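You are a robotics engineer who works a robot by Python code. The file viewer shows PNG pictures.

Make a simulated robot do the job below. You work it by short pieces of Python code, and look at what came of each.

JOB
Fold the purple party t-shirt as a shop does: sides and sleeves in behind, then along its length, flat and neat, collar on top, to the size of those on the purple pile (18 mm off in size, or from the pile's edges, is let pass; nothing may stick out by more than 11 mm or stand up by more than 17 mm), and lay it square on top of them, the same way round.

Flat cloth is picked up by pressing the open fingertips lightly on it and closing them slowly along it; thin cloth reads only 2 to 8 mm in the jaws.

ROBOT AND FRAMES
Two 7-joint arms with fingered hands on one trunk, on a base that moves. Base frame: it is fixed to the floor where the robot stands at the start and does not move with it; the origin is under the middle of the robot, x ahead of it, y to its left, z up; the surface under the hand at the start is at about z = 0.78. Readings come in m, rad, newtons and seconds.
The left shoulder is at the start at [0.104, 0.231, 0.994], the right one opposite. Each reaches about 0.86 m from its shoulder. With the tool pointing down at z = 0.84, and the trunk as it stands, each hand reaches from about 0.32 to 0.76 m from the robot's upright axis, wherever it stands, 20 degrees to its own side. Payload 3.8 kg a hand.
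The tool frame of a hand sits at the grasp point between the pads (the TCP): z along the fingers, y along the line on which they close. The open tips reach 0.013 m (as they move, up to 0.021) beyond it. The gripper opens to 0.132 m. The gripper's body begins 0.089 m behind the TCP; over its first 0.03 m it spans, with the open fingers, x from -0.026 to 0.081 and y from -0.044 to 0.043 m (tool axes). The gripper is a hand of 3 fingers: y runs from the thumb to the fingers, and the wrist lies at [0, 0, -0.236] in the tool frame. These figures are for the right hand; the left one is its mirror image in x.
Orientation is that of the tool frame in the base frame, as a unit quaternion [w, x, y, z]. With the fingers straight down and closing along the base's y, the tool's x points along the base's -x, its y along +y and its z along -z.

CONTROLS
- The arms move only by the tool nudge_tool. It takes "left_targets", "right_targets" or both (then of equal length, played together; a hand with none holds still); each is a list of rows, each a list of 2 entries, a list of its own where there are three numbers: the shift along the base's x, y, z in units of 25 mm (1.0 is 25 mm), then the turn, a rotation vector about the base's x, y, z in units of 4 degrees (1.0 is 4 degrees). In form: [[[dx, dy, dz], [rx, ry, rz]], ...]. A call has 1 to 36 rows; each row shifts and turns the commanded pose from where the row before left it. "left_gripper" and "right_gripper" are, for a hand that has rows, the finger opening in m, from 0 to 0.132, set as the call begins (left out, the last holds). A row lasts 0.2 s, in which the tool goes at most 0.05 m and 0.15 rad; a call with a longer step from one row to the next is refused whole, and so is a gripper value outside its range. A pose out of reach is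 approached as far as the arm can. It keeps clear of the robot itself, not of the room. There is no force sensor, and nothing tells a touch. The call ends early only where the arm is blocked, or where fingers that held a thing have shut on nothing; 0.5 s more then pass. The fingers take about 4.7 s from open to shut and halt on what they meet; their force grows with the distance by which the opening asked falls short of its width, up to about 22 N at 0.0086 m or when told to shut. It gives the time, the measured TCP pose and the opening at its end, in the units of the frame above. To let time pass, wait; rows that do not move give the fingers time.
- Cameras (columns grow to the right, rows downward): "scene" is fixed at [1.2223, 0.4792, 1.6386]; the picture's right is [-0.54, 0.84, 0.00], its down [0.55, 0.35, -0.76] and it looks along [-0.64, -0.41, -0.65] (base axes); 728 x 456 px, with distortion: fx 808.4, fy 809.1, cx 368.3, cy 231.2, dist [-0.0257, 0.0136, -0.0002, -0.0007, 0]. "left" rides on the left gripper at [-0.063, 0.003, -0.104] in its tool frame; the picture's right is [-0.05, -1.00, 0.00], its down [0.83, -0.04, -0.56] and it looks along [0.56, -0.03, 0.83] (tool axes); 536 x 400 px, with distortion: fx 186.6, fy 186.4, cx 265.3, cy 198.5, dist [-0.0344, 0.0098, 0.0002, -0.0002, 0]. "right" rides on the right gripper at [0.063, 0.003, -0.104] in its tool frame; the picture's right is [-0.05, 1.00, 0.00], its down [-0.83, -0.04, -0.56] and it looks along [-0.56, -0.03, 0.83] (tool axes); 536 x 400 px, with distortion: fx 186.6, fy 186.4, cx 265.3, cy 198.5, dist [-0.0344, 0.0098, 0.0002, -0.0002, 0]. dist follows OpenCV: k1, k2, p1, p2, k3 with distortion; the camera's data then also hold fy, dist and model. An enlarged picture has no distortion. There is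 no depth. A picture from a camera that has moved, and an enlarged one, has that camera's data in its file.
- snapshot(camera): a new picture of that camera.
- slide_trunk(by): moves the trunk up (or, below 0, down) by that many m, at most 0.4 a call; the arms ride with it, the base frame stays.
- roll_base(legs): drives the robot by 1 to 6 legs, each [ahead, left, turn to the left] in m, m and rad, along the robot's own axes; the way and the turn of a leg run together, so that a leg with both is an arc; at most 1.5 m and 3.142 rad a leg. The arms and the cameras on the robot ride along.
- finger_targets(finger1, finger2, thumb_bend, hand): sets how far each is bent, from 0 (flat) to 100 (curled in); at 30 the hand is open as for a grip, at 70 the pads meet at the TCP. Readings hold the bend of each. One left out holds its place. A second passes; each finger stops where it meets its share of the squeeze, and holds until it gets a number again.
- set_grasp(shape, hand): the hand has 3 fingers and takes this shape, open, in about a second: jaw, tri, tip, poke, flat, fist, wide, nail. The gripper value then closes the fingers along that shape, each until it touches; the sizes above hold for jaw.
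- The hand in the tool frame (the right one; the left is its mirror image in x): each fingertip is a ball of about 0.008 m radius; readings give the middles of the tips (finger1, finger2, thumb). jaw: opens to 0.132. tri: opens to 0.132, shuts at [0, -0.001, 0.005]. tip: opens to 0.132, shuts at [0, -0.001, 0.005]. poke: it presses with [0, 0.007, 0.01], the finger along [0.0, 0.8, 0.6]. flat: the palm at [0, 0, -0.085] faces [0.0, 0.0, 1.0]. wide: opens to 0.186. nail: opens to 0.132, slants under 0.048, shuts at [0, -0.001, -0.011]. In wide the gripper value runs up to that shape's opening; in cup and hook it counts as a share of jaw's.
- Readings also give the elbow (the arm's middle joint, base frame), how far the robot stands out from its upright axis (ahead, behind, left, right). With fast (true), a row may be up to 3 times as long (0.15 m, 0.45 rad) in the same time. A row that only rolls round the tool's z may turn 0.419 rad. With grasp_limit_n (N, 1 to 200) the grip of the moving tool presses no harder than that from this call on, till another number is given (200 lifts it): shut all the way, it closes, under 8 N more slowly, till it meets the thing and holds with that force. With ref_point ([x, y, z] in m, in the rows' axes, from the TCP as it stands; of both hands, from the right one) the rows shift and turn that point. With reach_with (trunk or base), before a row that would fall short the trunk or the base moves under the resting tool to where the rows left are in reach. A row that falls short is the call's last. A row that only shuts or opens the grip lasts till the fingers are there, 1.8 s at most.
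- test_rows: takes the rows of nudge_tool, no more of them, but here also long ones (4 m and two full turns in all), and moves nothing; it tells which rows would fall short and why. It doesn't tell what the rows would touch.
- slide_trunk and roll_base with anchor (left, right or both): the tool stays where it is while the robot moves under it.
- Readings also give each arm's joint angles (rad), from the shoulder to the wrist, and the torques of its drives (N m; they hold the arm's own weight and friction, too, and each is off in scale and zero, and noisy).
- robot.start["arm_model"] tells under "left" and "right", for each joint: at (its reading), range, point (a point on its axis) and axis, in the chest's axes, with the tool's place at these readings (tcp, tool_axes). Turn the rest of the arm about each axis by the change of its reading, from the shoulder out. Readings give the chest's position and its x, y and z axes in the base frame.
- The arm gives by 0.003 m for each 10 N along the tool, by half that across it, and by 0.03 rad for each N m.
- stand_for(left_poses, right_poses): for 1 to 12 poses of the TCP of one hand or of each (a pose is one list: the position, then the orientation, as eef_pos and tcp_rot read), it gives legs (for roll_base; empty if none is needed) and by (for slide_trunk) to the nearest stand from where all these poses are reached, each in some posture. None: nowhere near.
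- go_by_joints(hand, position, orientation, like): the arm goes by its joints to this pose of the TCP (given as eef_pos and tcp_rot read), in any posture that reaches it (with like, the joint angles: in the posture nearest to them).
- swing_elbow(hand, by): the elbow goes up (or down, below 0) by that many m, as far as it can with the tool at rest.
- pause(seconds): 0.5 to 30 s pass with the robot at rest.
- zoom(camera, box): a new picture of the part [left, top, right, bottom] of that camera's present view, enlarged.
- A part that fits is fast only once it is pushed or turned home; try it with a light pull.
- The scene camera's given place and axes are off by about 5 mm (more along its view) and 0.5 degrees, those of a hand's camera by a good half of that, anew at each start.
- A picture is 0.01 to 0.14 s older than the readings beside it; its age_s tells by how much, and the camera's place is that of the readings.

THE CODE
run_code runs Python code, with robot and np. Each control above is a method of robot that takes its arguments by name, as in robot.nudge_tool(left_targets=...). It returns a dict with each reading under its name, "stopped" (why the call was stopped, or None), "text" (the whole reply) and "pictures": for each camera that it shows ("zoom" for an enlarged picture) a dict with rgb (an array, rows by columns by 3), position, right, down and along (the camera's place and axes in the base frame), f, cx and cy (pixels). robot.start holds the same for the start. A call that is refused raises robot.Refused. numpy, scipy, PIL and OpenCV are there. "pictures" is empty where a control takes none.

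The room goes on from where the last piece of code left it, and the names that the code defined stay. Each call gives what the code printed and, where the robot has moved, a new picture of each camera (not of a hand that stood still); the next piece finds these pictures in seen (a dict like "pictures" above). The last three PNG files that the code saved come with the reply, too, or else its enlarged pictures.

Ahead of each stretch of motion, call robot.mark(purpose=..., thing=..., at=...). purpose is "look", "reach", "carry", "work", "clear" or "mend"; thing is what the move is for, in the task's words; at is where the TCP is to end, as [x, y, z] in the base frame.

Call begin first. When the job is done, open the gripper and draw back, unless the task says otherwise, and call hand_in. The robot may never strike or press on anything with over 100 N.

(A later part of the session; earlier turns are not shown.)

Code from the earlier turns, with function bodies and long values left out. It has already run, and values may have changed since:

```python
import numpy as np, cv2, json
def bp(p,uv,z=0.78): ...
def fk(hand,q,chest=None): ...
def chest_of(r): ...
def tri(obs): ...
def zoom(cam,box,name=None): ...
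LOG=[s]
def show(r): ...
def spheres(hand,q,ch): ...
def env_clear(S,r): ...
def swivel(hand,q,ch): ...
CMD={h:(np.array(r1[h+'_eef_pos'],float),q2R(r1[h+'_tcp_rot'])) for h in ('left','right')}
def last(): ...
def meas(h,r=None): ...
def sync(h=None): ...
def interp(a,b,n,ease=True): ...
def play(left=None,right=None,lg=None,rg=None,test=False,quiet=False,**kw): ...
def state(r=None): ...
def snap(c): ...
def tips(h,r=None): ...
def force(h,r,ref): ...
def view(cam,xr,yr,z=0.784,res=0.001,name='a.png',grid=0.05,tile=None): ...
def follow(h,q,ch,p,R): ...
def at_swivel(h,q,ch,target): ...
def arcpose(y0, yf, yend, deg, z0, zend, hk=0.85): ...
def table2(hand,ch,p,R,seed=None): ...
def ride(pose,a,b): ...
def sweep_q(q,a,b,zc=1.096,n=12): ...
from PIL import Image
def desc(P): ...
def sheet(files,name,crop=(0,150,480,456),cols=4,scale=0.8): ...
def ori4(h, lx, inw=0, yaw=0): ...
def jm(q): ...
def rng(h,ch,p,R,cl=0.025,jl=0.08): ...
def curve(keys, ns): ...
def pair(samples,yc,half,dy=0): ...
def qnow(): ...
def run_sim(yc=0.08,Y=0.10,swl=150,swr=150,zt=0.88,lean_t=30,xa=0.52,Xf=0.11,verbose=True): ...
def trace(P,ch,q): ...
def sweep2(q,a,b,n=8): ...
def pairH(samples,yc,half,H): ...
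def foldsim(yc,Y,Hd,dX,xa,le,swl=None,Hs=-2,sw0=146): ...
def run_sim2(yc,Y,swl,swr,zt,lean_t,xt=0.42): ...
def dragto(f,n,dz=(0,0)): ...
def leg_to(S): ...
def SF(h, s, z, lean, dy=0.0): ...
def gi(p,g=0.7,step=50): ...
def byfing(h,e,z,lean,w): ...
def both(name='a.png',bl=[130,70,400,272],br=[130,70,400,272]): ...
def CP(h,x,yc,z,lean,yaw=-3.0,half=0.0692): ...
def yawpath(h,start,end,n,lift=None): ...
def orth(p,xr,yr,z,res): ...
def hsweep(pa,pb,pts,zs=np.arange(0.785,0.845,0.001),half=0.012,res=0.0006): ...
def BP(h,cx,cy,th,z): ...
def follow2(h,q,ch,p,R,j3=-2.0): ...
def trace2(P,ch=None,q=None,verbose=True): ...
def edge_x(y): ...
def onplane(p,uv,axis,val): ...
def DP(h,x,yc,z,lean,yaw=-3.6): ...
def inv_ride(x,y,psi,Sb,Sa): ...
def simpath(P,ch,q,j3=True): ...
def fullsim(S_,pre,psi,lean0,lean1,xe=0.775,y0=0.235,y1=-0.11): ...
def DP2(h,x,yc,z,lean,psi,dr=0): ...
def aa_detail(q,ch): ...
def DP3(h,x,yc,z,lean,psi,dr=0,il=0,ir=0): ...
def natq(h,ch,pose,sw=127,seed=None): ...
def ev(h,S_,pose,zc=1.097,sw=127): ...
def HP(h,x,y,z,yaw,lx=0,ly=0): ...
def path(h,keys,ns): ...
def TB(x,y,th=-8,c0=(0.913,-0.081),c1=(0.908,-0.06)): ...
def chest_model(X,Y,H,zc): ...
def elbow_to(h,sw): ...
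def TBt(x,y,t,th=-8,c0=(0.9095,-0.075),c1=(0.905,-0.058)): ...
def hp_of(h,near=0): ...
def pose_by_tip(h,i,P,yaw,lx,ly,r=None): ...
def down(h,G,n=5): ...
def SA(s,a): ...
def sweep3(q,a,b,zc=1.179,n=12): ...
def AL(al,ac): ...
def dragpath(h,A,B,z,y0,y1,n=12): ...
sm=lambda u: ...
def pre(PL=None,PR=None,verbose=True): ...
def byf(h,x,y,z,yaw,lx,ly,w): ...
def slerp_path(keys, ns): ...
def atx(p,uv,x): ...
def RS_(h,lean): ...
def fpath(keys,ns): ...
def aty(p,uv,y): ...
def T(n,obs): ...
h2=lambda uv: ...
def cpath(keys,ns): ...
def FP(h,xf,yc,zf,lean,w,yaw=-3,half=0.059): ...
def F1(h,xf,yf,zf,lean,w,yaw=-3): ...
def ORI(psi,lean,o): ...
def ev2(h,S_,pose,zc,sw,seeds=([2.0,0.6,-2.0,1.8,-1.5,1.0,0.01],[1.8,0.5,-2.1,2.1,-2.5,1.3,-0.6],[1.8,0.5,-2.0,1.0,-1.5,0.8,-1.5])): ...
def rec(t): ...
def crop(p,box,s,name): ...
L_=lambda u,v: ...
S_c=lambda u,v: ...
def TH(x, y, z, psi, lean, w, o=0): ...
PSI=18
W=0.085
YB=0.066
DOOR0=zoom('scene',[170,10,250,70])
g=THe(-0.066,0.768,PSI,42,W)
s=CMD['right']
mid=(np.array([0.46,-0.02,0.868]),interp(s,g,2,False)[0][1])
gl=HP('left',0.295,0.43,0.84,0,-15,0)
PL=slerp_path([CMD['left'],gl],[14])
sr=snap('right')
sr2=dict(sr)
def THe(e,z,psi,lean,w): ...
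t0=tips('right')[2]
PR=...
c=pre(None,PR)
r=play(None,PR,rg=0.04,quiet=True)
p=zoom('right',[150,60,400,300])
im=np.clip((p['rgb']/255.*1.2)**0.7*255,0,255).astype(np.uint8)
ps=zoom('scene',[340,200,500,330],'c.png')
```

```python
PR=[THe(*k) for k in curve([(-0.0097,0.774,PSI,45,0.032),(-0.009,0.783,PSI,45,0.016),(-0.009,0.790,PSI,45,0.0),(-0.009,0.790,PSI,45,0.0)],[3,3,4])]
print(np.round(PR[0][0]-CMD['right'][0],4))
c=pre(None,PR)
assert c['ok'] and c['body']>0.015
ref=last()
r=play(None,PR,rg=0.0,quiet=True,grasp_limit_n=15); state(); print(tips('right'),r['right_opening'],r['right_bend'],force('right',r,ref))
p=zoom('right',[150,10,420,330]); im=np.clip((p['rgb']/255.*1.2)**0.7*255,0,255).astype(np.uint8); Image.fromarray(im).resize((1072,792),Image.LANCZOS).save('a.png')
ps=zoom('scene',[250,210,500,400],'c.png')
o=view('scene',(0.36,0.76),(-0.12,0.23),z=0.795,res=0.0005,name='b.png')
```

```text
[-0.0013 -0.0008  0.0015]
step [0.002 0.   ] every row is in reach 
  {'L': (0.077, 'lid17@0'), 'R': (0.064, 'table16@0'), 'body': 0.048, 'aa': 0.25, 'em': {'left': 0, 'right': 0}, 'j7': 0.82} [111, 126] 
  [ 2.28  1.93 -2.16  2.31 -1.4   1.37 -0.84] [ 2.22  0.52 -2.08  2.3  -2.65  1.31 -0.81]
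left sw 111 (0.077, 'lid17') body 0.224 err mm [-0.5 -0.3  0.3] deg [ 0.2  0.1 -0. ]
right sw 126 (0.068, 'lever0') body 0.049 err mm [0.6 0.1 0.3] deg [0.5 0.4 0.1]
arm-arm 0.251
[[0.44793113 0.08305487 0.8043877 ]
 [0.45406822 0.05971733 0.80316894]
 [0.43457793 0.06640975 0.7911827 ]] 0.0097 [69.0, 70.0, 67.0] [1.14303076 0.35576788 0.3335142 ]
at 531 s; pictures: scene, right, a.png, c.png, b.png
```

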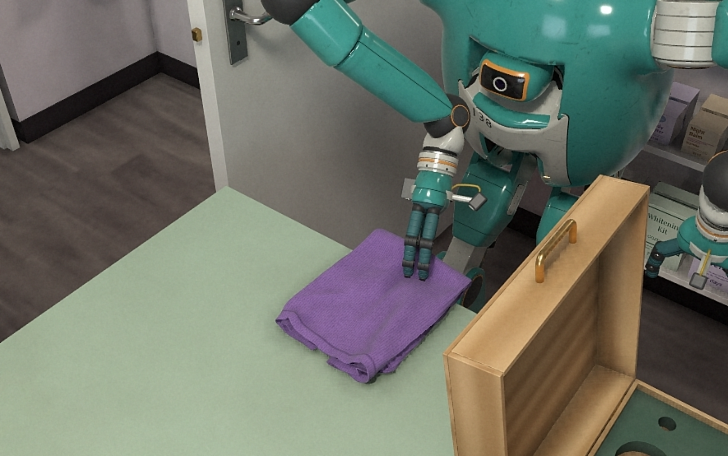

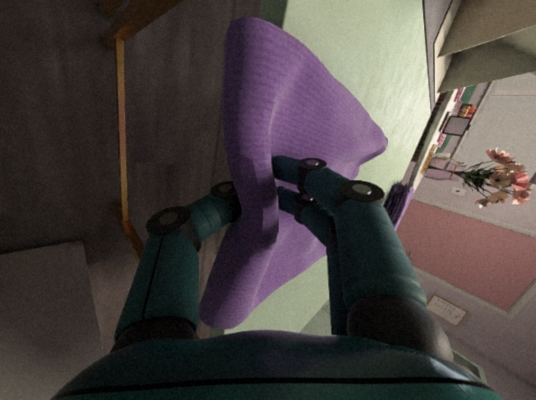

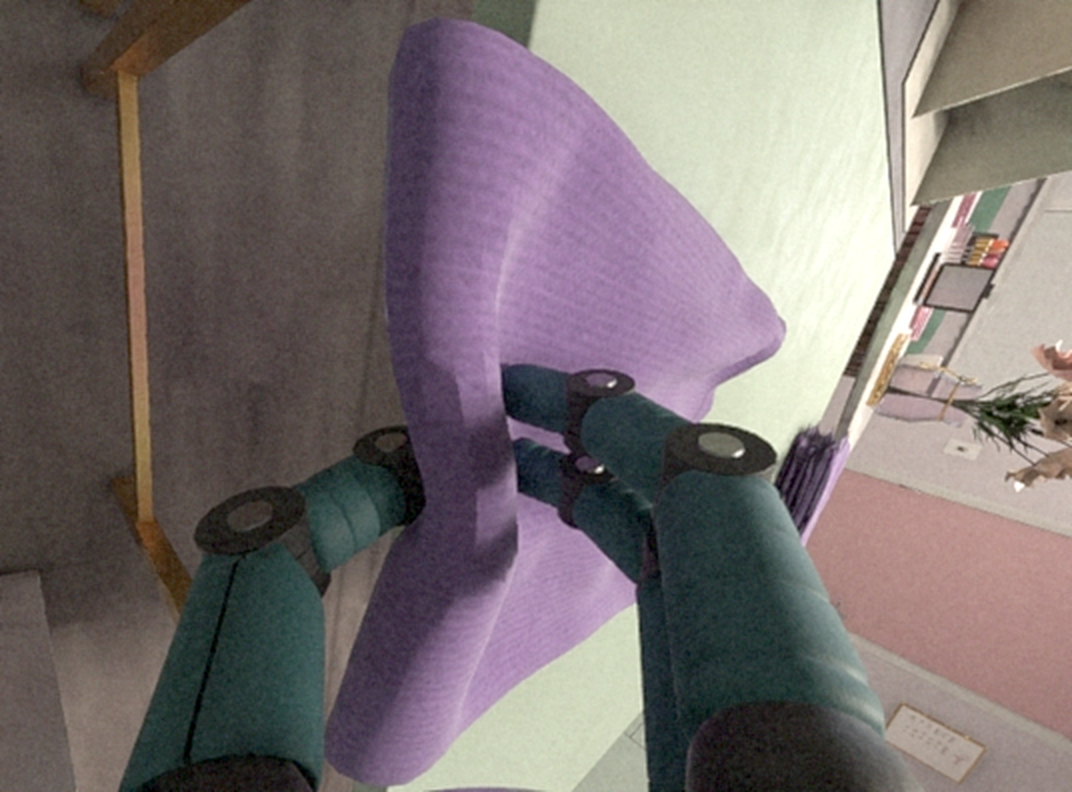

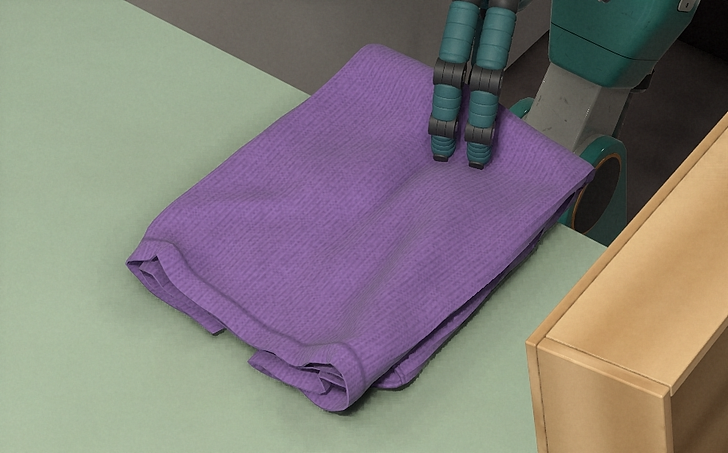

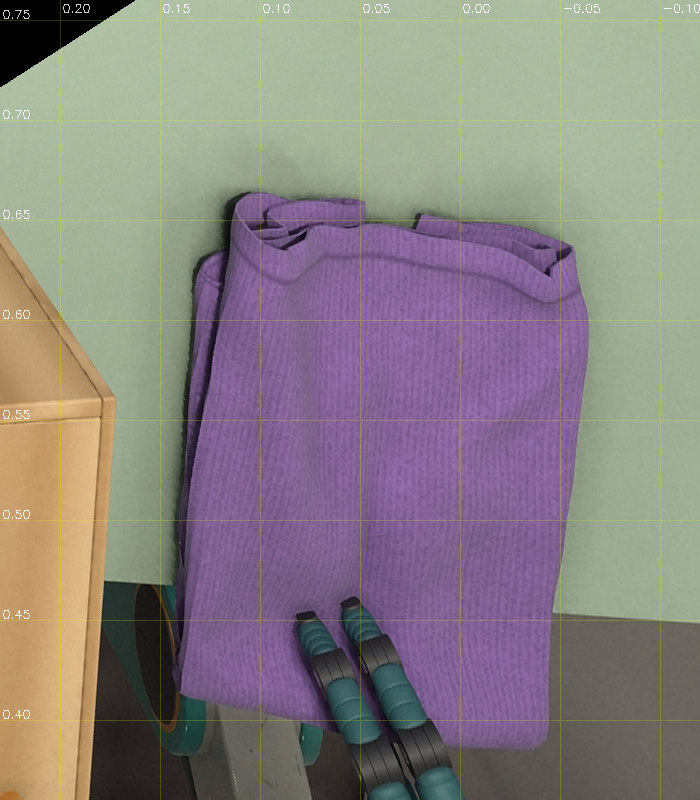

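```python
O=23.0; ch=chest_of(last()); g0=CMD['right']; print(g0[0])
def elb(q): return fk('right',q,ch)[2][3]
def trace(P,q0,j3):
    q=dict(q0); out=[]
    for k in P:
        q,i=simpath({'right':[k]},ch,q,j3); out.append((i['R'][0],*elb(q['right']),q['right'][5],i['em']['right']))
    o=np.array(out); j=o[:,0].argmin(); return 'min %.3f at %d elbow %s j6min %.2f em %.3f end %s'%(o[j,0],j,o[j,1:4].round(3),o[:,4].min(),o[:,5].max(),q['right'].round(2))
for name,K in {
 'A':[g0,(np.array([0.452,0.068,0.86]),ORI(12,33,8)),(np.array([0.495,0.064,0.95]),ORI(2,17,17)),(np.array([0.555,0.058,1.04]),ORI(-5,3,O))],
 'B':[g0,(np.array([0.455,0.072,0.86]),ORI(12,36,6)),(np.array([0.51,0.078,0.95]),ORI(4,26,13)),(np.array([0.59,0.08,1.04]),ORI(-10,14,20))],
 }.items():
    P_=slerp_path(K,[5,6,6])
    for sw in (None,145):
        q0=qnow() if sw is None else {'left':qnow()['left'],'right':natq('right',ch,meas('right'),sw,seed=qnow()['right']+1e-9)}
        for j3 in (False,True): print(name,sw,j3,trace(P_,q0,j3))
```

```text
[0.44006249 0.0676774  0.79919239]
A None False min 0.032 at 13 elbow [ 0.343 -0.277  1.277] j6min 0.73 em 0.000 end [ 2.46  0.92 -1.74  1.49 -0.88  1.11 -2.12]
A None True min 0.027 at 12 elbow [ 0.348 -0.283  1.264] j6min 0.82 em 0.000 end [ 2.41  0.92 -1.66  1.5  -0.94  1.15 -2.08]
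A 145 False min 0.054 at 14 elbow [ 0.328 -0.255  1.31 ] j6min 0.15 em 0.000 end [ 2.61  0.88 -1.98  1.49 -0.69  1.01 -2.23]
A 145 True min 0.028 at 12 elbow [ 0.347 -0.282  1.267] j6min 0.80 em 0.000 end [ 2.42  0.92 -1.67  1.5  -0.93  1.14 -2.09]
B None False min 0.061 at 12 elbow [ 0.346 -0.249  1.287] j6min 0.81 em 0.000 end [ 2.5   0.82 -1.76  1.48 -1.12  1.04 -1.91]
B None True min 0.053 at 12 elbow [ 0.354 -0.257  1.27 ] j6min 0.89 em 0.000 end [ 2.45  0.83 -1.68  1.48 -1.18  1.08 -1.89]
B 145 False min 0.072 at 0 elbow [ 0.377 -0.115  1.236] j6min 0.35 em 0.000 end [ 2.69  0.76 -2.07  1.48 -0.84  0.87 -2.05]
B 145 True min 0.054 at 12 elbow [ 0.353 -0.256  1.273] j6min 0.88 em 0.000 end [ 2.46  0.83 -1.69  1.48 -1.17  1.08 -1.89]
at 531 s; pictures: none, as the robot has not moved
```

```python
K=[g0,(np.array([0.455,0.070,0.86]),ORI(12,36,6)),(np.array([0.505,0.074,0.95]),ORI(4,25,14)),(np.array([0.575,0.075,1.04]),ORI(-8,10,22))]
PR=slerp_path(K,[6,7,7]); print(trace(PR,qnow(),True))
c=pre(None,PR)
assert c['ok'] and c['body']>0.015 and c['clr']>0.035
robot.mark(purpose='carry',thing='folded purple t-shirt',at=[1.185,-0.21,0.865])
r=play(None,PR,quiet=True); state(); print(r['right_opening'],r['right_elbow'])
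ps=zoom('scene',[220,60,520,340],'c.png')
Image.fromarray(gi(snap('right'))).resize((1072,800),Image.LANCZOS).save('a.png')
```

```text
min 0.040 at 15 elbow [ 0.355 -0.27   1.262] j6min 0.90 em 0.000 end [ 2.41  0.87 -1.63  1.51 -1.12  1.11 -1.95]
step [0.017 0.048] every row is in reach 
  {'L': (0.077, 'lid17@0'), 'R': (0.049, 'door6@15'), 'body': 0.05, 'aa': 0.246, 'em': {'left': 0, 'right': 0}, 'j7': 1.99} [111, 117] 
  [ 2.28  1.93 -2.16  2.31 -1.4   1.37 -0.84] [ 2.48  0.87 -1.74  1.51 -1.04  1.04 -1.99]
left sw 111 (0.077, 'lid17') body 0.224 err mm [-0.4 -0.3  0.2] deg [ 0.2  0.1 -0. ]
right sw 117 (0.056, 'door6') body 0.161 err mm [ 0.7 -0.5  0.1] deg [ 0.5  0.2 -0.2]
arm-arm 0.315
0.0067 [0.3551, -0.254, 1.2711]
at 536 s; pictures: scene, right, c.png, a.png
```

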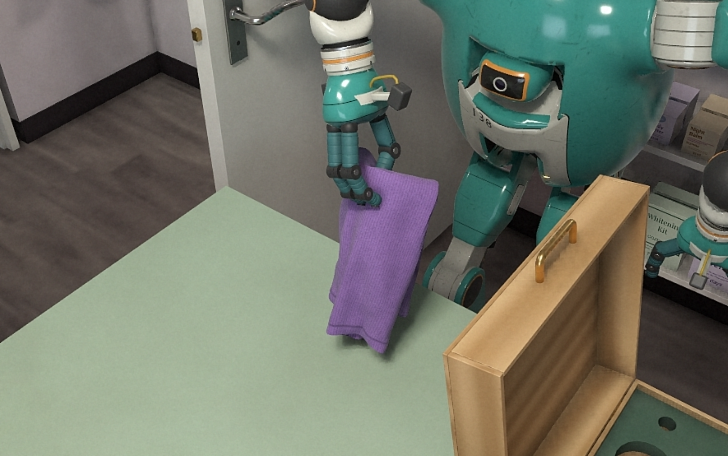

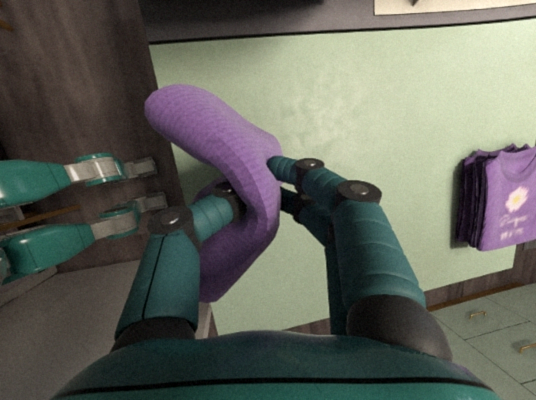

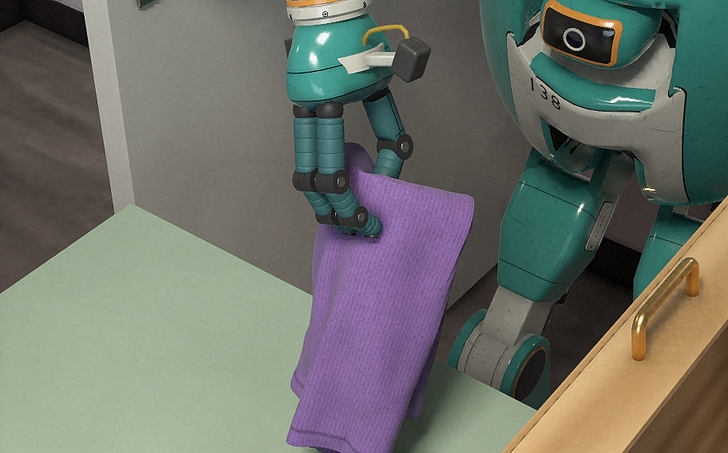

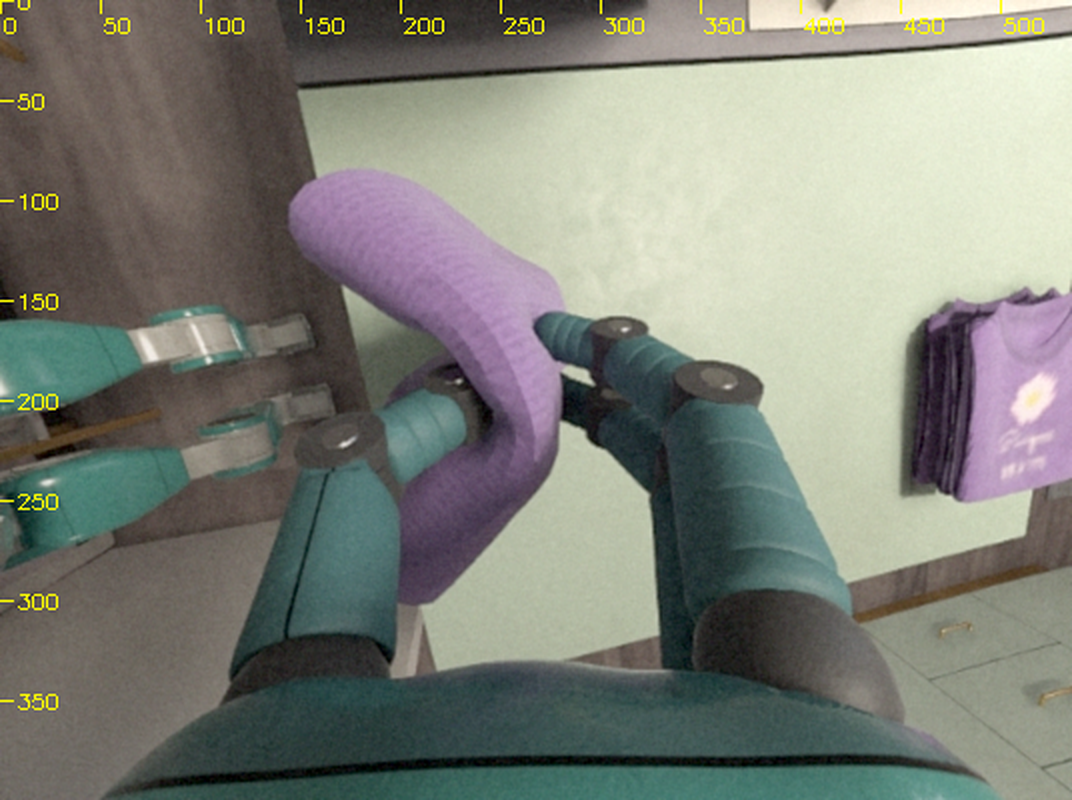

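```python
ps=zoom('scene',[290,230,460,370]); im=np.clip((ps['rgb']/255.*1.2)**0.7*255,0,255).astype(np.uint8); Image.fromarray(im).resize((1456,906),Image.LANCZOS).save('c.png')
pr=zoom('right',[420,120,536,270]); im=np.clip((pr['rgb']/255.*1.1)**0.8*255,0,255).astype(np.uint8); Image.fromarray(im).resize((1072,792),Image.LANCZOS).save('a.png')
print(tips('right'),last()['right_bend'])
```

```text
[[0.58630704 0.08534032 1.04237554]
 [0.58452115 0.06310814 1.0335104 ]
 [0.566998   0.07704314 1.03623895]] [70.0, 70.0, 68.0]
at 538 s; pictures: c.png, a.png
```

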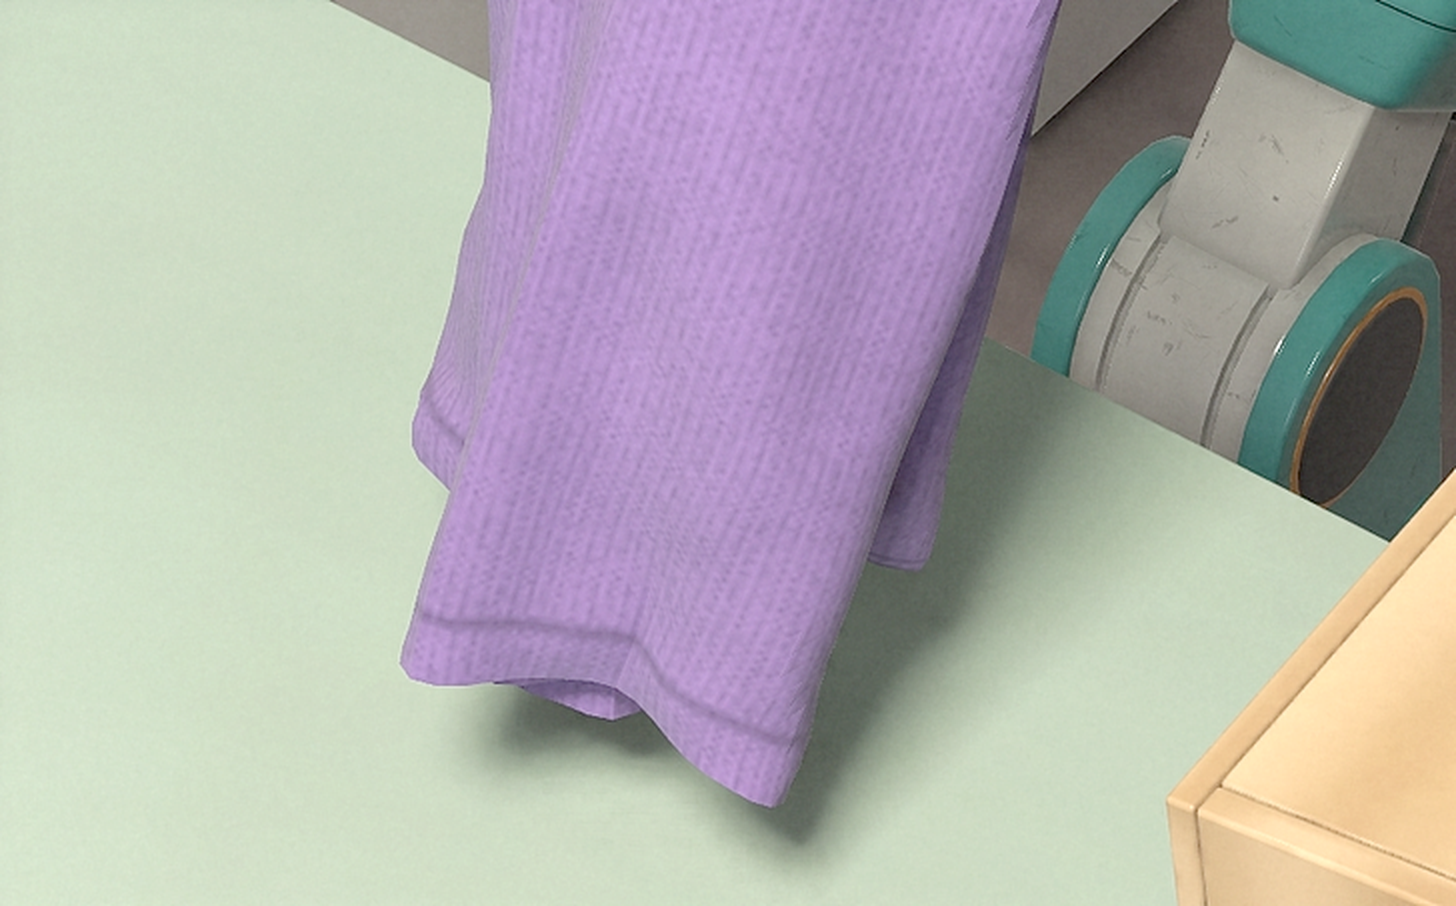

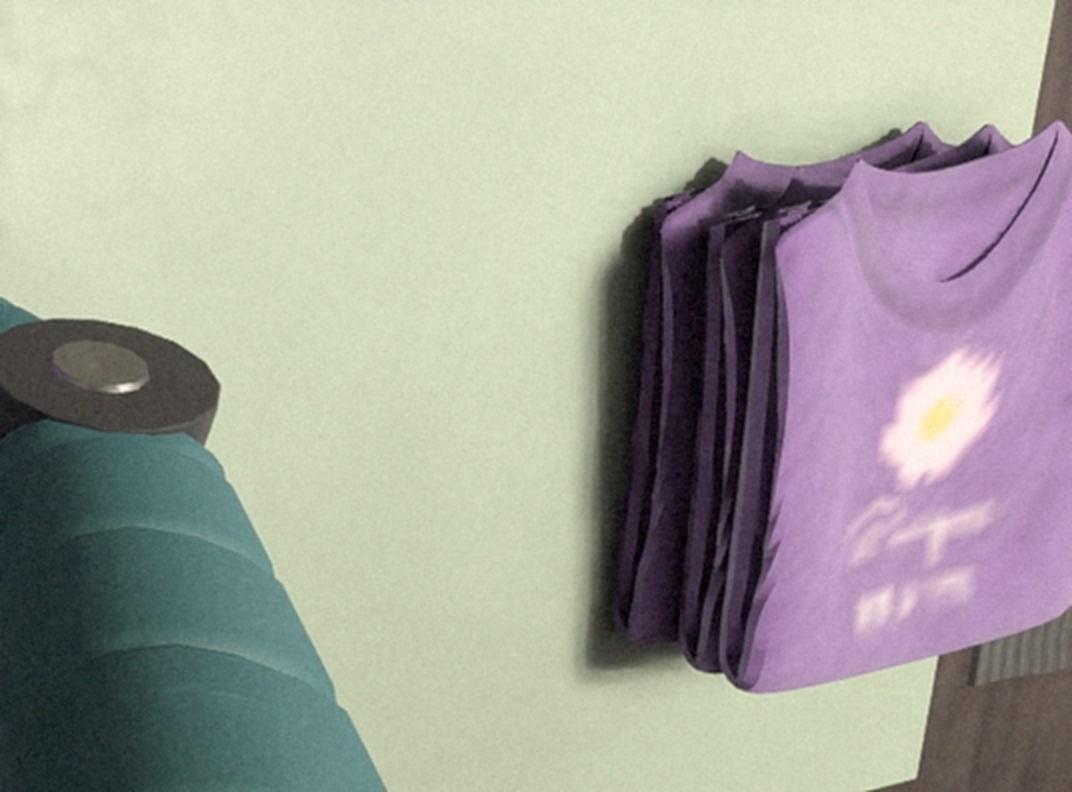

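```python
for n,uv,zs in [('hem +y',(778,805),(0.81,0.825)),('hem keel',(405,670),(0.82,0.83)),('hem -y',(418,455),(0.81,0.825)),('shoulder +y',(922,570),(0.845,0.86)),('flap seam',(612,718),(0.815,0.825)),('shadow +y',(800,835),(0.7815,))]:
    print(n,[bp(ps,[h2(uv)],z)[0].round(3) for z in zs])
ps2=zoom('scene',[320,130,460,230],'c.png')
sr=snap('right'); sr2=dict(sr); sr2['position']=np.array(sr['position'])-[0,0.0105,0]; ss=snap('scene')
T('+y fold corner',[(sr2,(150,102)),(ss,(437,183))])
```

```text
hem +y [array([0.618, 0.112, 0.81 ]), array([0.629, 0.118, 0.825])]
hem keel [array([0.636, 0.031, 0.82 ]), array([0.643, 0.037, 0.83 ])]
hem -y [array([ 0.576, -0.008,  0.81 ]), array([0.588, 0.001, 0.825])]
shoulder +y [array([0.574, 0.119, 0.845]), array([0.586, 0.126, 0.86 ])]
flap seam [array([0.62 , 0.072, 0.815]), array([0.628, 0.077, 0.825])]
shadow +y [array([0.602, 0.107, 0.782])]
+y fold corner [0.522  0.1265 1.0418] [0.0005, 0.0005] e 0.069
at 538 s; pictures: c.png
```

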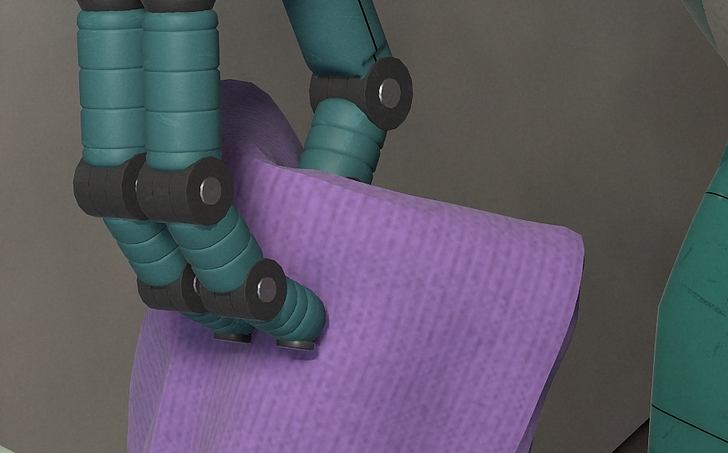

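```python
O=28.0; g0=CMD['right']
K=[g0,(np.array([0.615,0.05,1.07]),ORI(-48,3,26)),(np.array([0.66,0.0,1.085]),ORI(-97,0,O))]
PR=slerp_path(K,[10,12]); print(trace(PR,qnow(),True)); print(trace(PR,qnow(),False))
c=pre(None,PR)
b=last()['robot x, y, heading']
for b1 in [(0.18,0.05,np.radians(6)),(0.18,0.045,np.radians(10))]:
    print(sweep3(c['q'],b,b1,1.097),ride(PR[-1],b,b1)[0].round(3))
assert c['ok'] and c['body']>0.015 and c['clr']>0.035
r=play(None,PR,quiet=True); state(); print(r['right_opening'],r['right_elbow'])
ps=zoom('scene',[130,100,460,400]); im=np.clip((ps['rgb']/255.*1.2)**0.7*255,0,255).astype(np.uint8); Image.fromarray(im).resize((1456,906),Image.LANCZOS).save('c.png')
Image.fromarray(gi(snap('right'))).resize((1072,800),Image.LANCZOS).save('a.png')
```

```text
min 0.058 at 0 elbow [ 0.352 -0.252  1.276] j6min 1.01 em 0.000 end [ 2.64  0.72 -1.98  1.27 -1.23  1.2  -0.48]
min 0.058 at 0 elbow [ 0.352 -0.252  1.276] j6min 1.01 em 0.000 end [ 2.73  0.68 -2.14  1.26 -1.09  1.11 -0.52]
step [0.006 0.071] every row is in reach 
  {'L': (0.077, 'lid17@0'), 'R': (0.058, 'door6@0'), 'body': 0.129, 'aa': 0.314, 'em': {'left': 0, 'right': 0}, 'j7': 1.92} [111, 140] 
  [ 2.29  1.93 -2.16  2.31 -1.4   1.37 -0.84] [ 2.73  0.68 -2.14  1.26 -1.09  1.11 -0.52]
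{'left': (0.022, 'lid18'), 'right': (0.059, 'lever0')} [0.833 0.071 1.085]
{'left': (0.045, 'case18'), 'right': (0.059, 'lever0')} [0.83  0.112 1.085]
left sw 111 (0.077, 'lid17') body 0.224 err mm [-0.3 -0.4  0.3] deg [ 0.2  0.1 -0. ]
right sw 135 (0.075, 'lever0') body 0.134 err mm [ 1.3 -0.3  0. ] deg [-0.1 -0.5 -0.3]
arm-arm 0.315
0.0069 [0.335, -0.194, 1.3161]
at 543 s; pictures: scene, right, c.png, a.png
```

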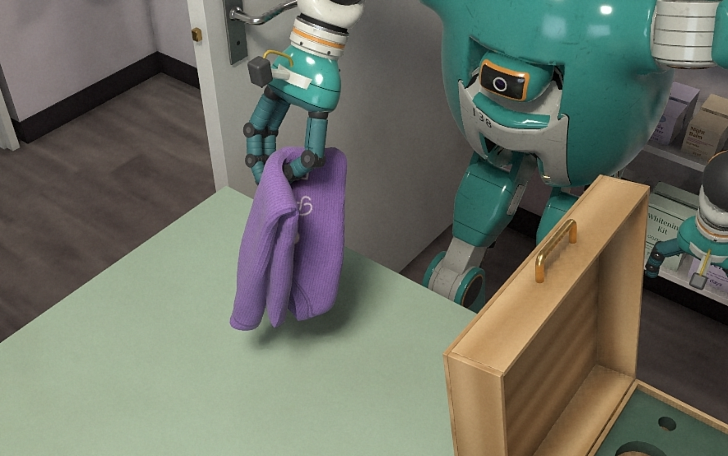

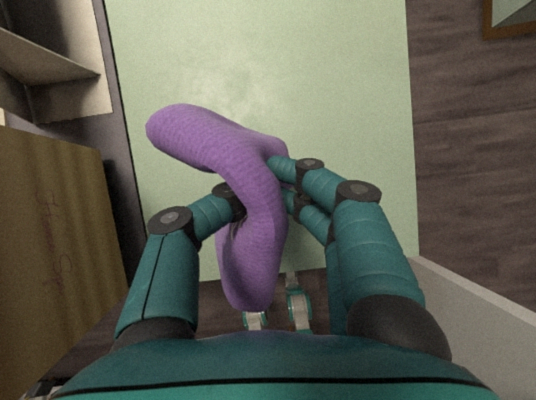

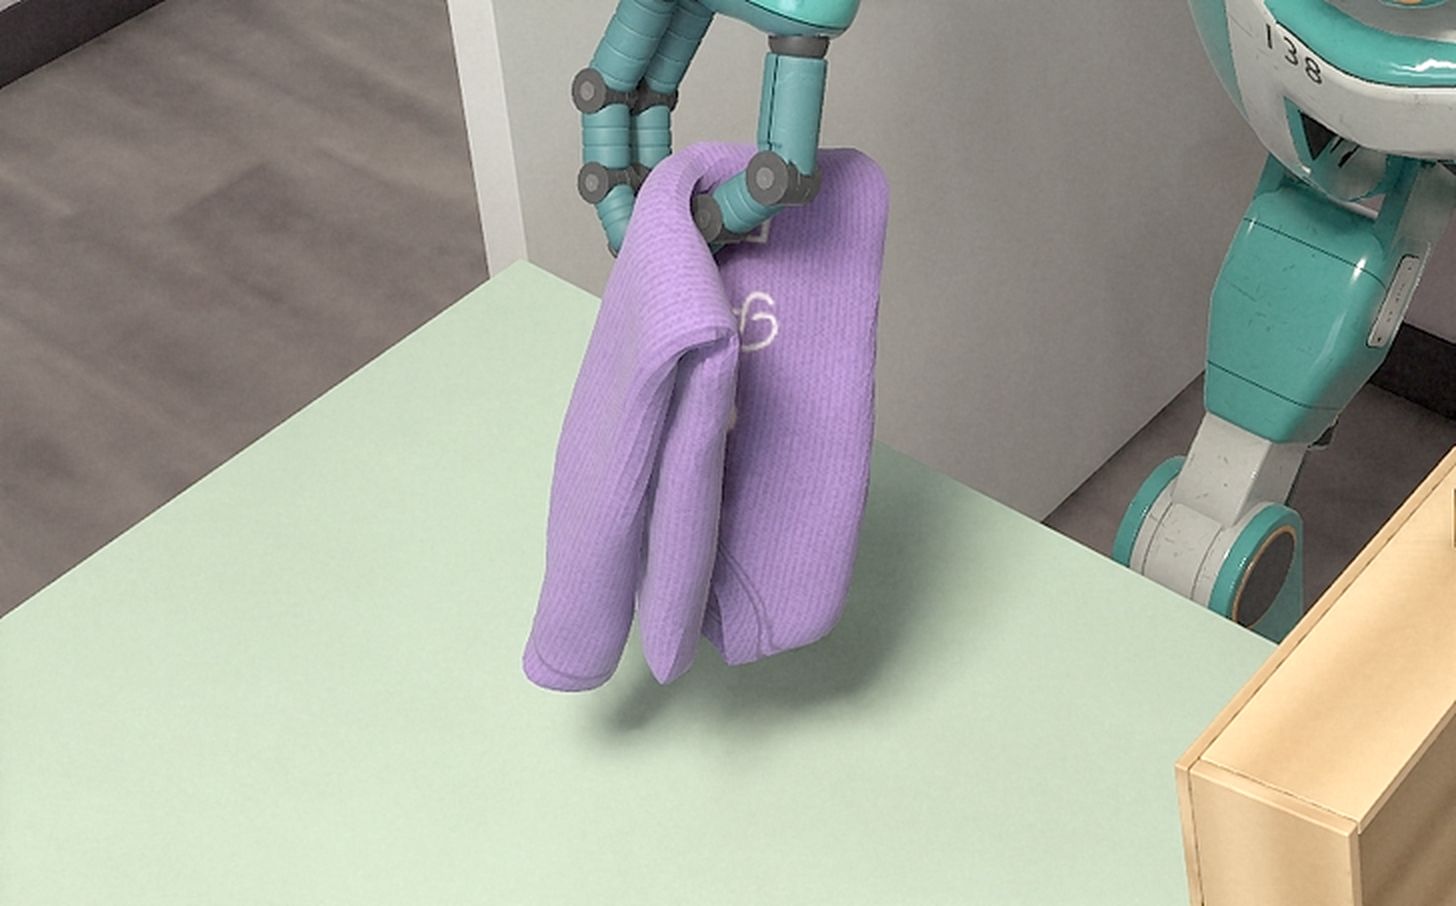

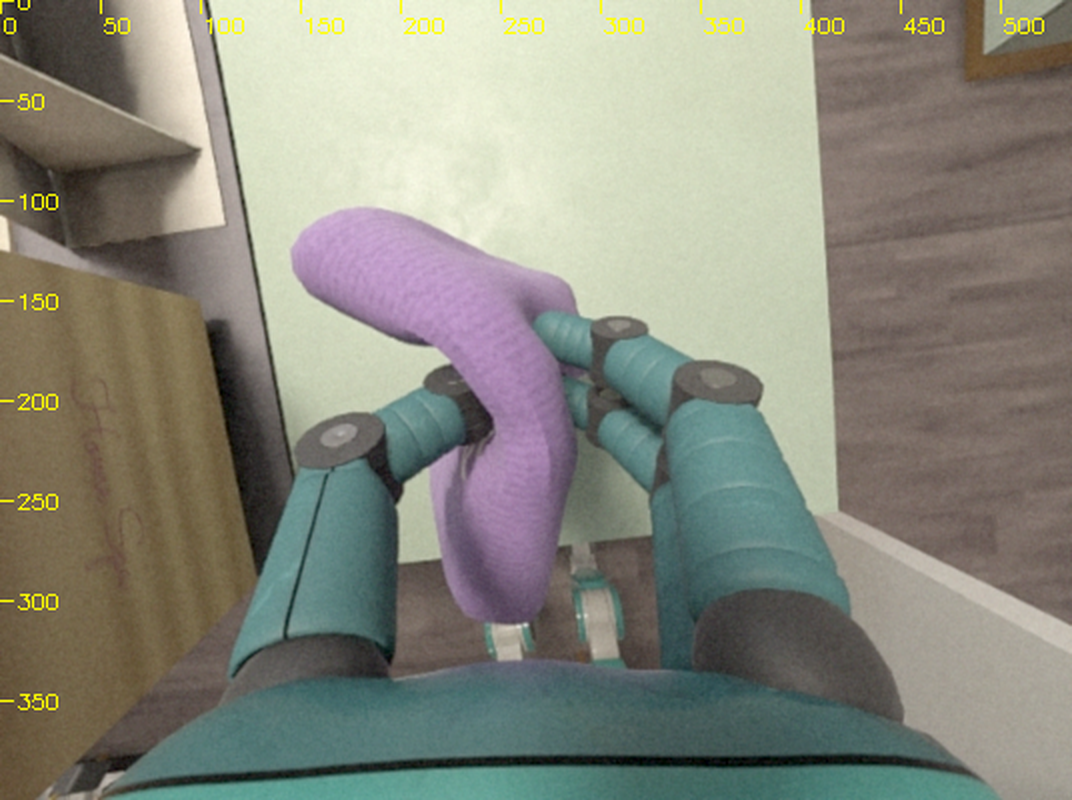

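```python
sr=snap('right'); sr2=dict(sr); sr2['position']=np.array(sr['position'])-[0,0.0105,0]; print(CMD['right'][0],sr['position'])
T('+x fold corner',[(sr2,(150,128)),(ps,h2((735,338)))]); T('-x fold corner',[(sr2,(245,308)),(ps,h2((872,155)))])
T('hem +x',[(sr2,(284,143)),(ps,h2((528,670)))])
T('-x shoulder',[(sr2,(216,235)),(ps,h2((828,636)))])
for n,uv,zs in [('hem +x',(570,690),(0.85,0.865)),('shoulder +x',(665,683),(0.87,0.885,0.90)),('shoulder -x',(828,636),(0.87,0.885,0.90)),('collar tip -x',(728,663),(0.86,0.875)),('shadow hem+x',(600,735),(0.7815,)),('shadow -x',(840,690),(0.7815,))]:
    print(n,[bp(ps,[h2(uv)],z)[0].round(3) for z in zs])
```

```text
[0.66  0.    1.085] [ 0.6657 -0.004   1.2071]
+x fold corner [0.7091 0.0546 1.0926] [0.0028, 0.0028] e 0.2607
-x fold corner [0.5729 0.0212 1.0763] [0.0022, 0.0022] e 0.1266
hem +x [ 0.7279 -0.0507  0.8778] [0.0011, 0.0011] e 0.2861
-x shoulder [0.6259 0.0684 0.9054] [0.0358, 0.0358] e 0.1766
hem +x [array([ 0.709, -0.048,  0.85 ]), array([ 0.719, -0.038,  0.865])]
shoulder +x [array([ 0.698, -0.004,  0.87 ]), array([0.708, 0.006, 0.885]), array([0.718, 0.015, 0.9  ])]
shoulder -x [array([0.638, 0.039, 0.87 ]), array([0.649, 0.047, 0.885]), array([0.66 , 0.056, 0.9  ])]
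collar tip -x [array([0.667, 0.006, 0.86 ]), array([0.677, 0.015, 0.875])]
shadow hem+x [array([ 0.679, -0.064,  0.782])]
shadow -x [array([0.596, 0.013, 0.782])]
at 544 s; pictures: none, as the robot has not moved
```

```python
def camat(h,t):
    r=min(LOG,key=lambda r:abs(r['t']-t)); p,R=meas(h,r); now=snap(h); pn,Rn=meas(h); d=dict(now)
    Q=R*Rn.inv()
    d['position']=p+Q.apply(np.array(now['position'])-pn)
    for k in ('right','down','along'): d[k]=Q.apply(np.array(now[k]))
    return d,r
c522,_=camat('right',522); l468,r468=camat('left',468); l441,_=camat('left',441); l515,r515=camat('left',515); r441,_=camat('right',441); r468c,_=camat('right',468)
print(tri([(c522,(142,42)),(l468,(243,38)),(l441,(92,17))]))
print(tri([(c522,(142,42)),(l515,(205,34))]))
for z in (0.02,0.1,0.15,0.2):
    print(z,bp(c522,[(141,120)],z).round(3),bp(l468,[(243,100)],z).round(3),bp(l515,[(290,34)],z).round(3),bp(r468c,[(286,100)],z).round(3))
print('toes',bp(l515,[(246,139),(266,139),(289,138),(308,138)],0.02).round(3),r515['robot x, y, heading'])
l522,r522=camat('left',522.5)
print('knee R outer',tri([(l515,(338,185)),(l522,(444,143))]),'knee R front',tri([(l515,(320,170)),(l522,(428,129))]))
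```

```text
(array([0.47152594, 0.24067465, 0.25808372]), [0.0086, 0.0076, 0.0059])
(array([0.51401123, 0.30068981, 0.0236562 ]), [0.0056, 0.0056])
0.02 [[0.5   0.047 0.02 ]] [[0.503 0.025 0.02 ]] [[ 0.504 -0.003  0.02 ]] [[0.502 0.005 0.02 ]]
0.1 [[0.484 0.052 0.1  ]] [[0.49  0.035 0.1  ]] [[0.492 0.006 0.1  ]] [[ 0.488 -0.002  0.1  ]]
0.15 [[0.475 0.055 0.15 ]] [[0.482 0.041 0.15 ]] [[0.484 0.011 0.15 ]] [[ 0.48  -0.007  0.15 ]]
0.2 [[0.465 0.059 0.2  ]] [[0.474 0.047 0.2  ]] [[0.477 0.017 0.2  ]] [[ 0.471 -0.012  0.2  ]]
toes [[ 0.128  0.194  0.02 ]
 [ 0.123  0.099  0.02 ]
 [ 0.124 -0.009  0.02 ]
 [ 0.12  -0.099  0.02 ]] [0.0086, 0.0544, -0.011]
knee R outer (array([ 0.10835984, -0.10294144,  0.44041967]), [0.0061, 0.0061]) knee R front (array([ 0.13429547, -0.05816831,  0.40211198]), [0.0015, 0.0015])
at 544 s; pictures: none, as the robot has not moved
```

```python
sl=snap('left'); Image.fromarray(gi(sl)).resize((1072,800),Image.LANCZOS).save('a.png'); print(sl['position'])
poses=[('start',(1.195,0.075,1.04),-20),('mid',(1.19,-0.10,0.99),-20),('end',(1.187,-0.21,0.865),-25),('out',(1.187,-0.25,0.885),-20)]
for zc in (1.097,1.04):
  for S_ in [(0.292,0.02,38),(0.292,0.02,45),(0.292,0.02,52)]:
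    ch_=chest_model(S_[0],S_[1],np.radians(S_[2]),zc); o_=[]
    for n,p,lean in poses:
        q=natq('right',ch_,(np.array(p),ORI(-91.5,lean,O)),120,seed=np.array([2.2,1.3,-2.0,0.8,-0.9,0.9,-1.2]))
        o_.append('X' if q is None else '%.2f'%q[3])
    print(zc,S_,o_,env_clear(*spheres('left',qnow()['left'],ch_)))
```

```text
[0.3821 0.4326 0.9243]
1.097 (0.292, 0.02, 38) ['0.60', '0.88', '0.70', '0.62'] (0.131, 'case17')
1.097 (0.292, 0.02, 45) ['0.83', '0.96', '0.76', '0.67'] (0.186, 'case17')
1.097 (0.292, 0.02, 52) ['0.96', '1.03', '0.76', '0.66'] (0.213, 'shelf6')
1.04 (0.292, 0.02, 38) ['0.54', '0.85', '0.81', '0.70'] (0.101, 'case17')
1.04 (0.292, 0.02, 45) ['0.77', '0.93', '0.83', '0.71'] (0.166, 'case17')
1.04 (0.292, 0.02, 52) ['0.90', '0.97', '0.80', '0.67'] (0.226, 'shelf6')
at 544 s; pictures: a.png
```

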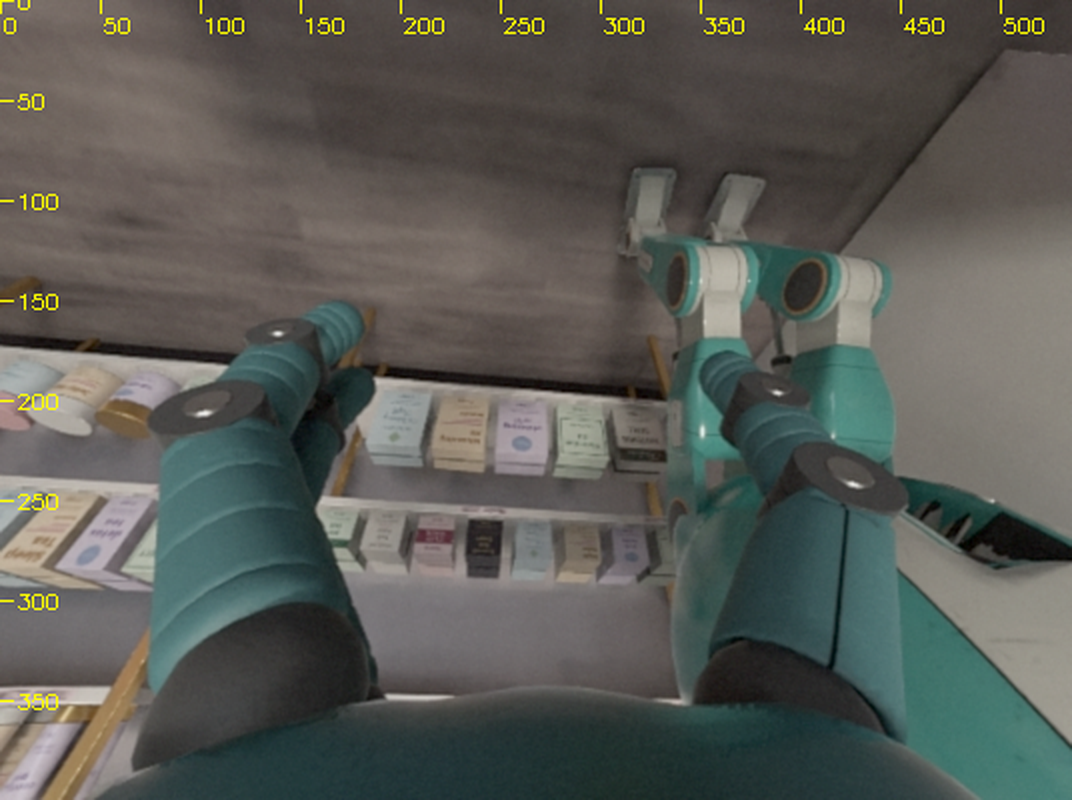

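```python
b=last()['robot x, y, heading']; b1=(0.17,0.052,np.radians(13)); print(sweep3(qnow(),b,b1,1.097),ride(CMD['right'],b,b1)[0].round(3))
r=robot.roll_base(legs=[leg_to(b1)]); LOG.append(r); sync(); print(r['stopped'],r['robot x, y, heading'],r['right_eef_pos'],r['right_elbow'],r['right_opening']); state()
assert r['stopped'] is None
b=last()['robot x, y, heading']; b2=(0.286,0.03,np.radians(42)); q=qnow(); p1=CMD['right']; worst=[]
for t in np.linspace(0,1,12):
    bb=np.array(b)+(np.array(b2)-b)*t; c2=chest_model(*bb,1.097); q,i=simpath({'right':[p1]},c2,q,True); worst.append((i['L'],i['R'],i['body'],i['em']['right']))
print('anchored',min(w[0] for w in worst),min(w[1] for w in worst),min(w[2] for w in worst),max(w[3] for w in worst),round(swivel('right',q['right'],c2)),q['right'].round(2))
d=zoom('scene',[170,10,250,70]); Image.fromarray(np.hstack([DOOR0['rgb'],d['rgb']])).save('b.png')
```

```text
{'left': (0.067, 'lid17'), 'right': (0.061, 'lever0')} [0.816 0.153 1.085]
None [0.1642, 0.0544, 0.236] [0.8152, 0.1556, 1.0855] [0.5459, -0.1098, 1.3148] 0.0067
left sw 111 (0.072, 'case17') body 0.224 err mm [0. 0. 0.] deg [0. 0. 0.]
right sw 135 (0.082, 'lever0') body 0.134 err mm [0. 0. 0.] deg [0. 0. 0.]
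arm-arm 0.314
anchored (0.077, 'case17@0') (0.08, 'lever0@0') 0.136 0 114 [ 2.83  1.4  -1.98  2.1  -1.43  1.54  0.16]
at 546 s; pictures: scene, right, left, b.png
```

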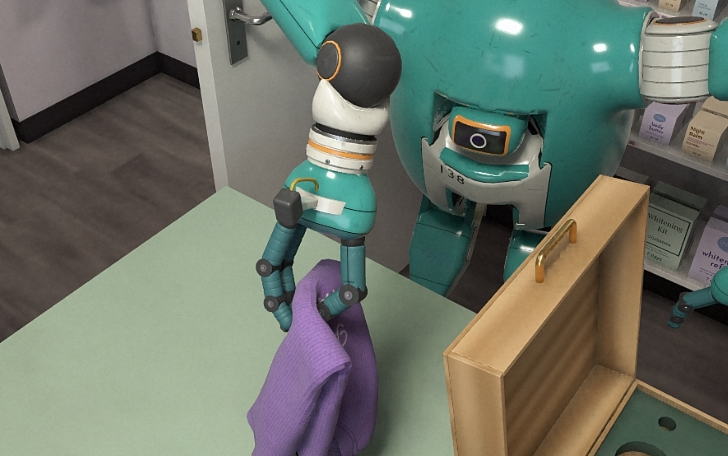

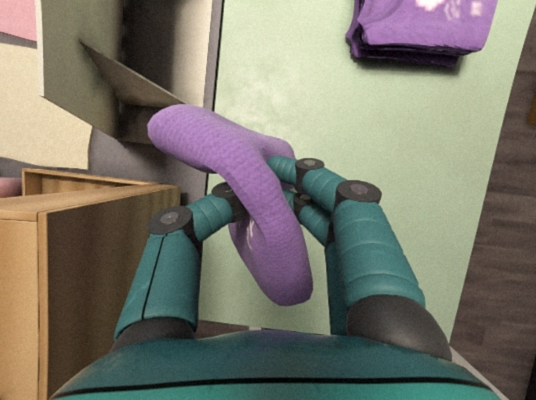

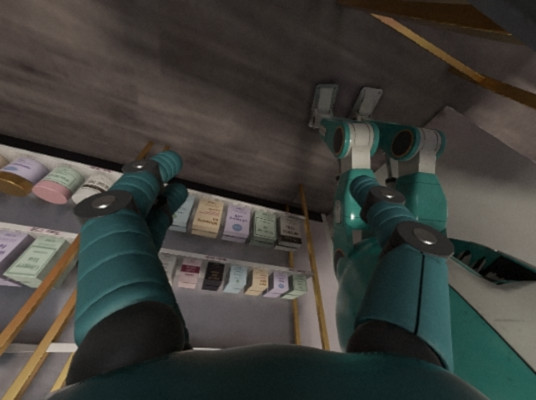

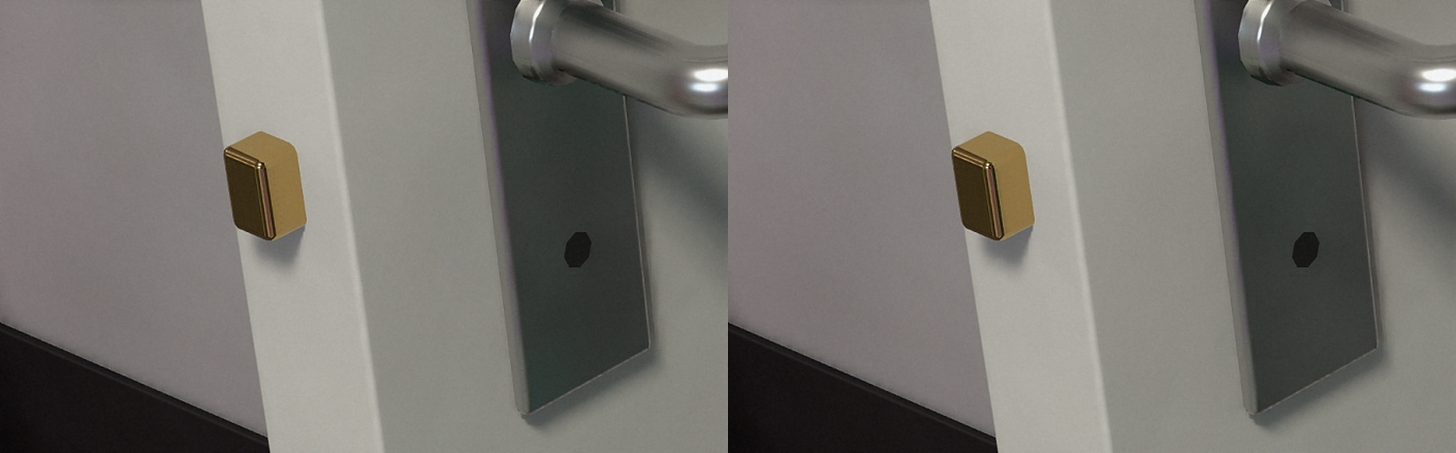

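```python
r=robot.roll_base(legs=[leg_to(b2)],anchor='right'); LOG.append(r); sync(); print(r['stopped'],r['robot x, y, heading'],r['right_eef_pos'],r['right_elbow'],r['right_opening'],r['right_joint angles'],r['chest position']); state()
d=zoom('scene',[170,10,250,70]); Image.fromarray(np.hstack([DOOR0['rgb'],d['rgb']])).save('b.png')
o=view('right',(1.02,1.22),(-0.30,0.06),z=0.833,res=0.0005,name='a.png')
```

```text
None [0.2861, 0.031, 0.721] [0.8162, 0.1506, 1.0849] [0.7391, -0.1569, 1.3219] 0.0067 [2.981, 1.374, -2.143, 2.107, -1.388, 1.468, 0.15] [0.3139, 0.0535, 1.0943]
left sw 111 (0.16, 'case17') body 0.224 err mm [0. 0. 0.] deg [0. 0. 0.]
right sw 118 (0.097, 'lid18') body 0.204 err mm [0. 0. 0.] deg [0. 0. 0.]
arm-arm 0.314
at 554 s; pictures: scene, right, left, b.png, a.png
```

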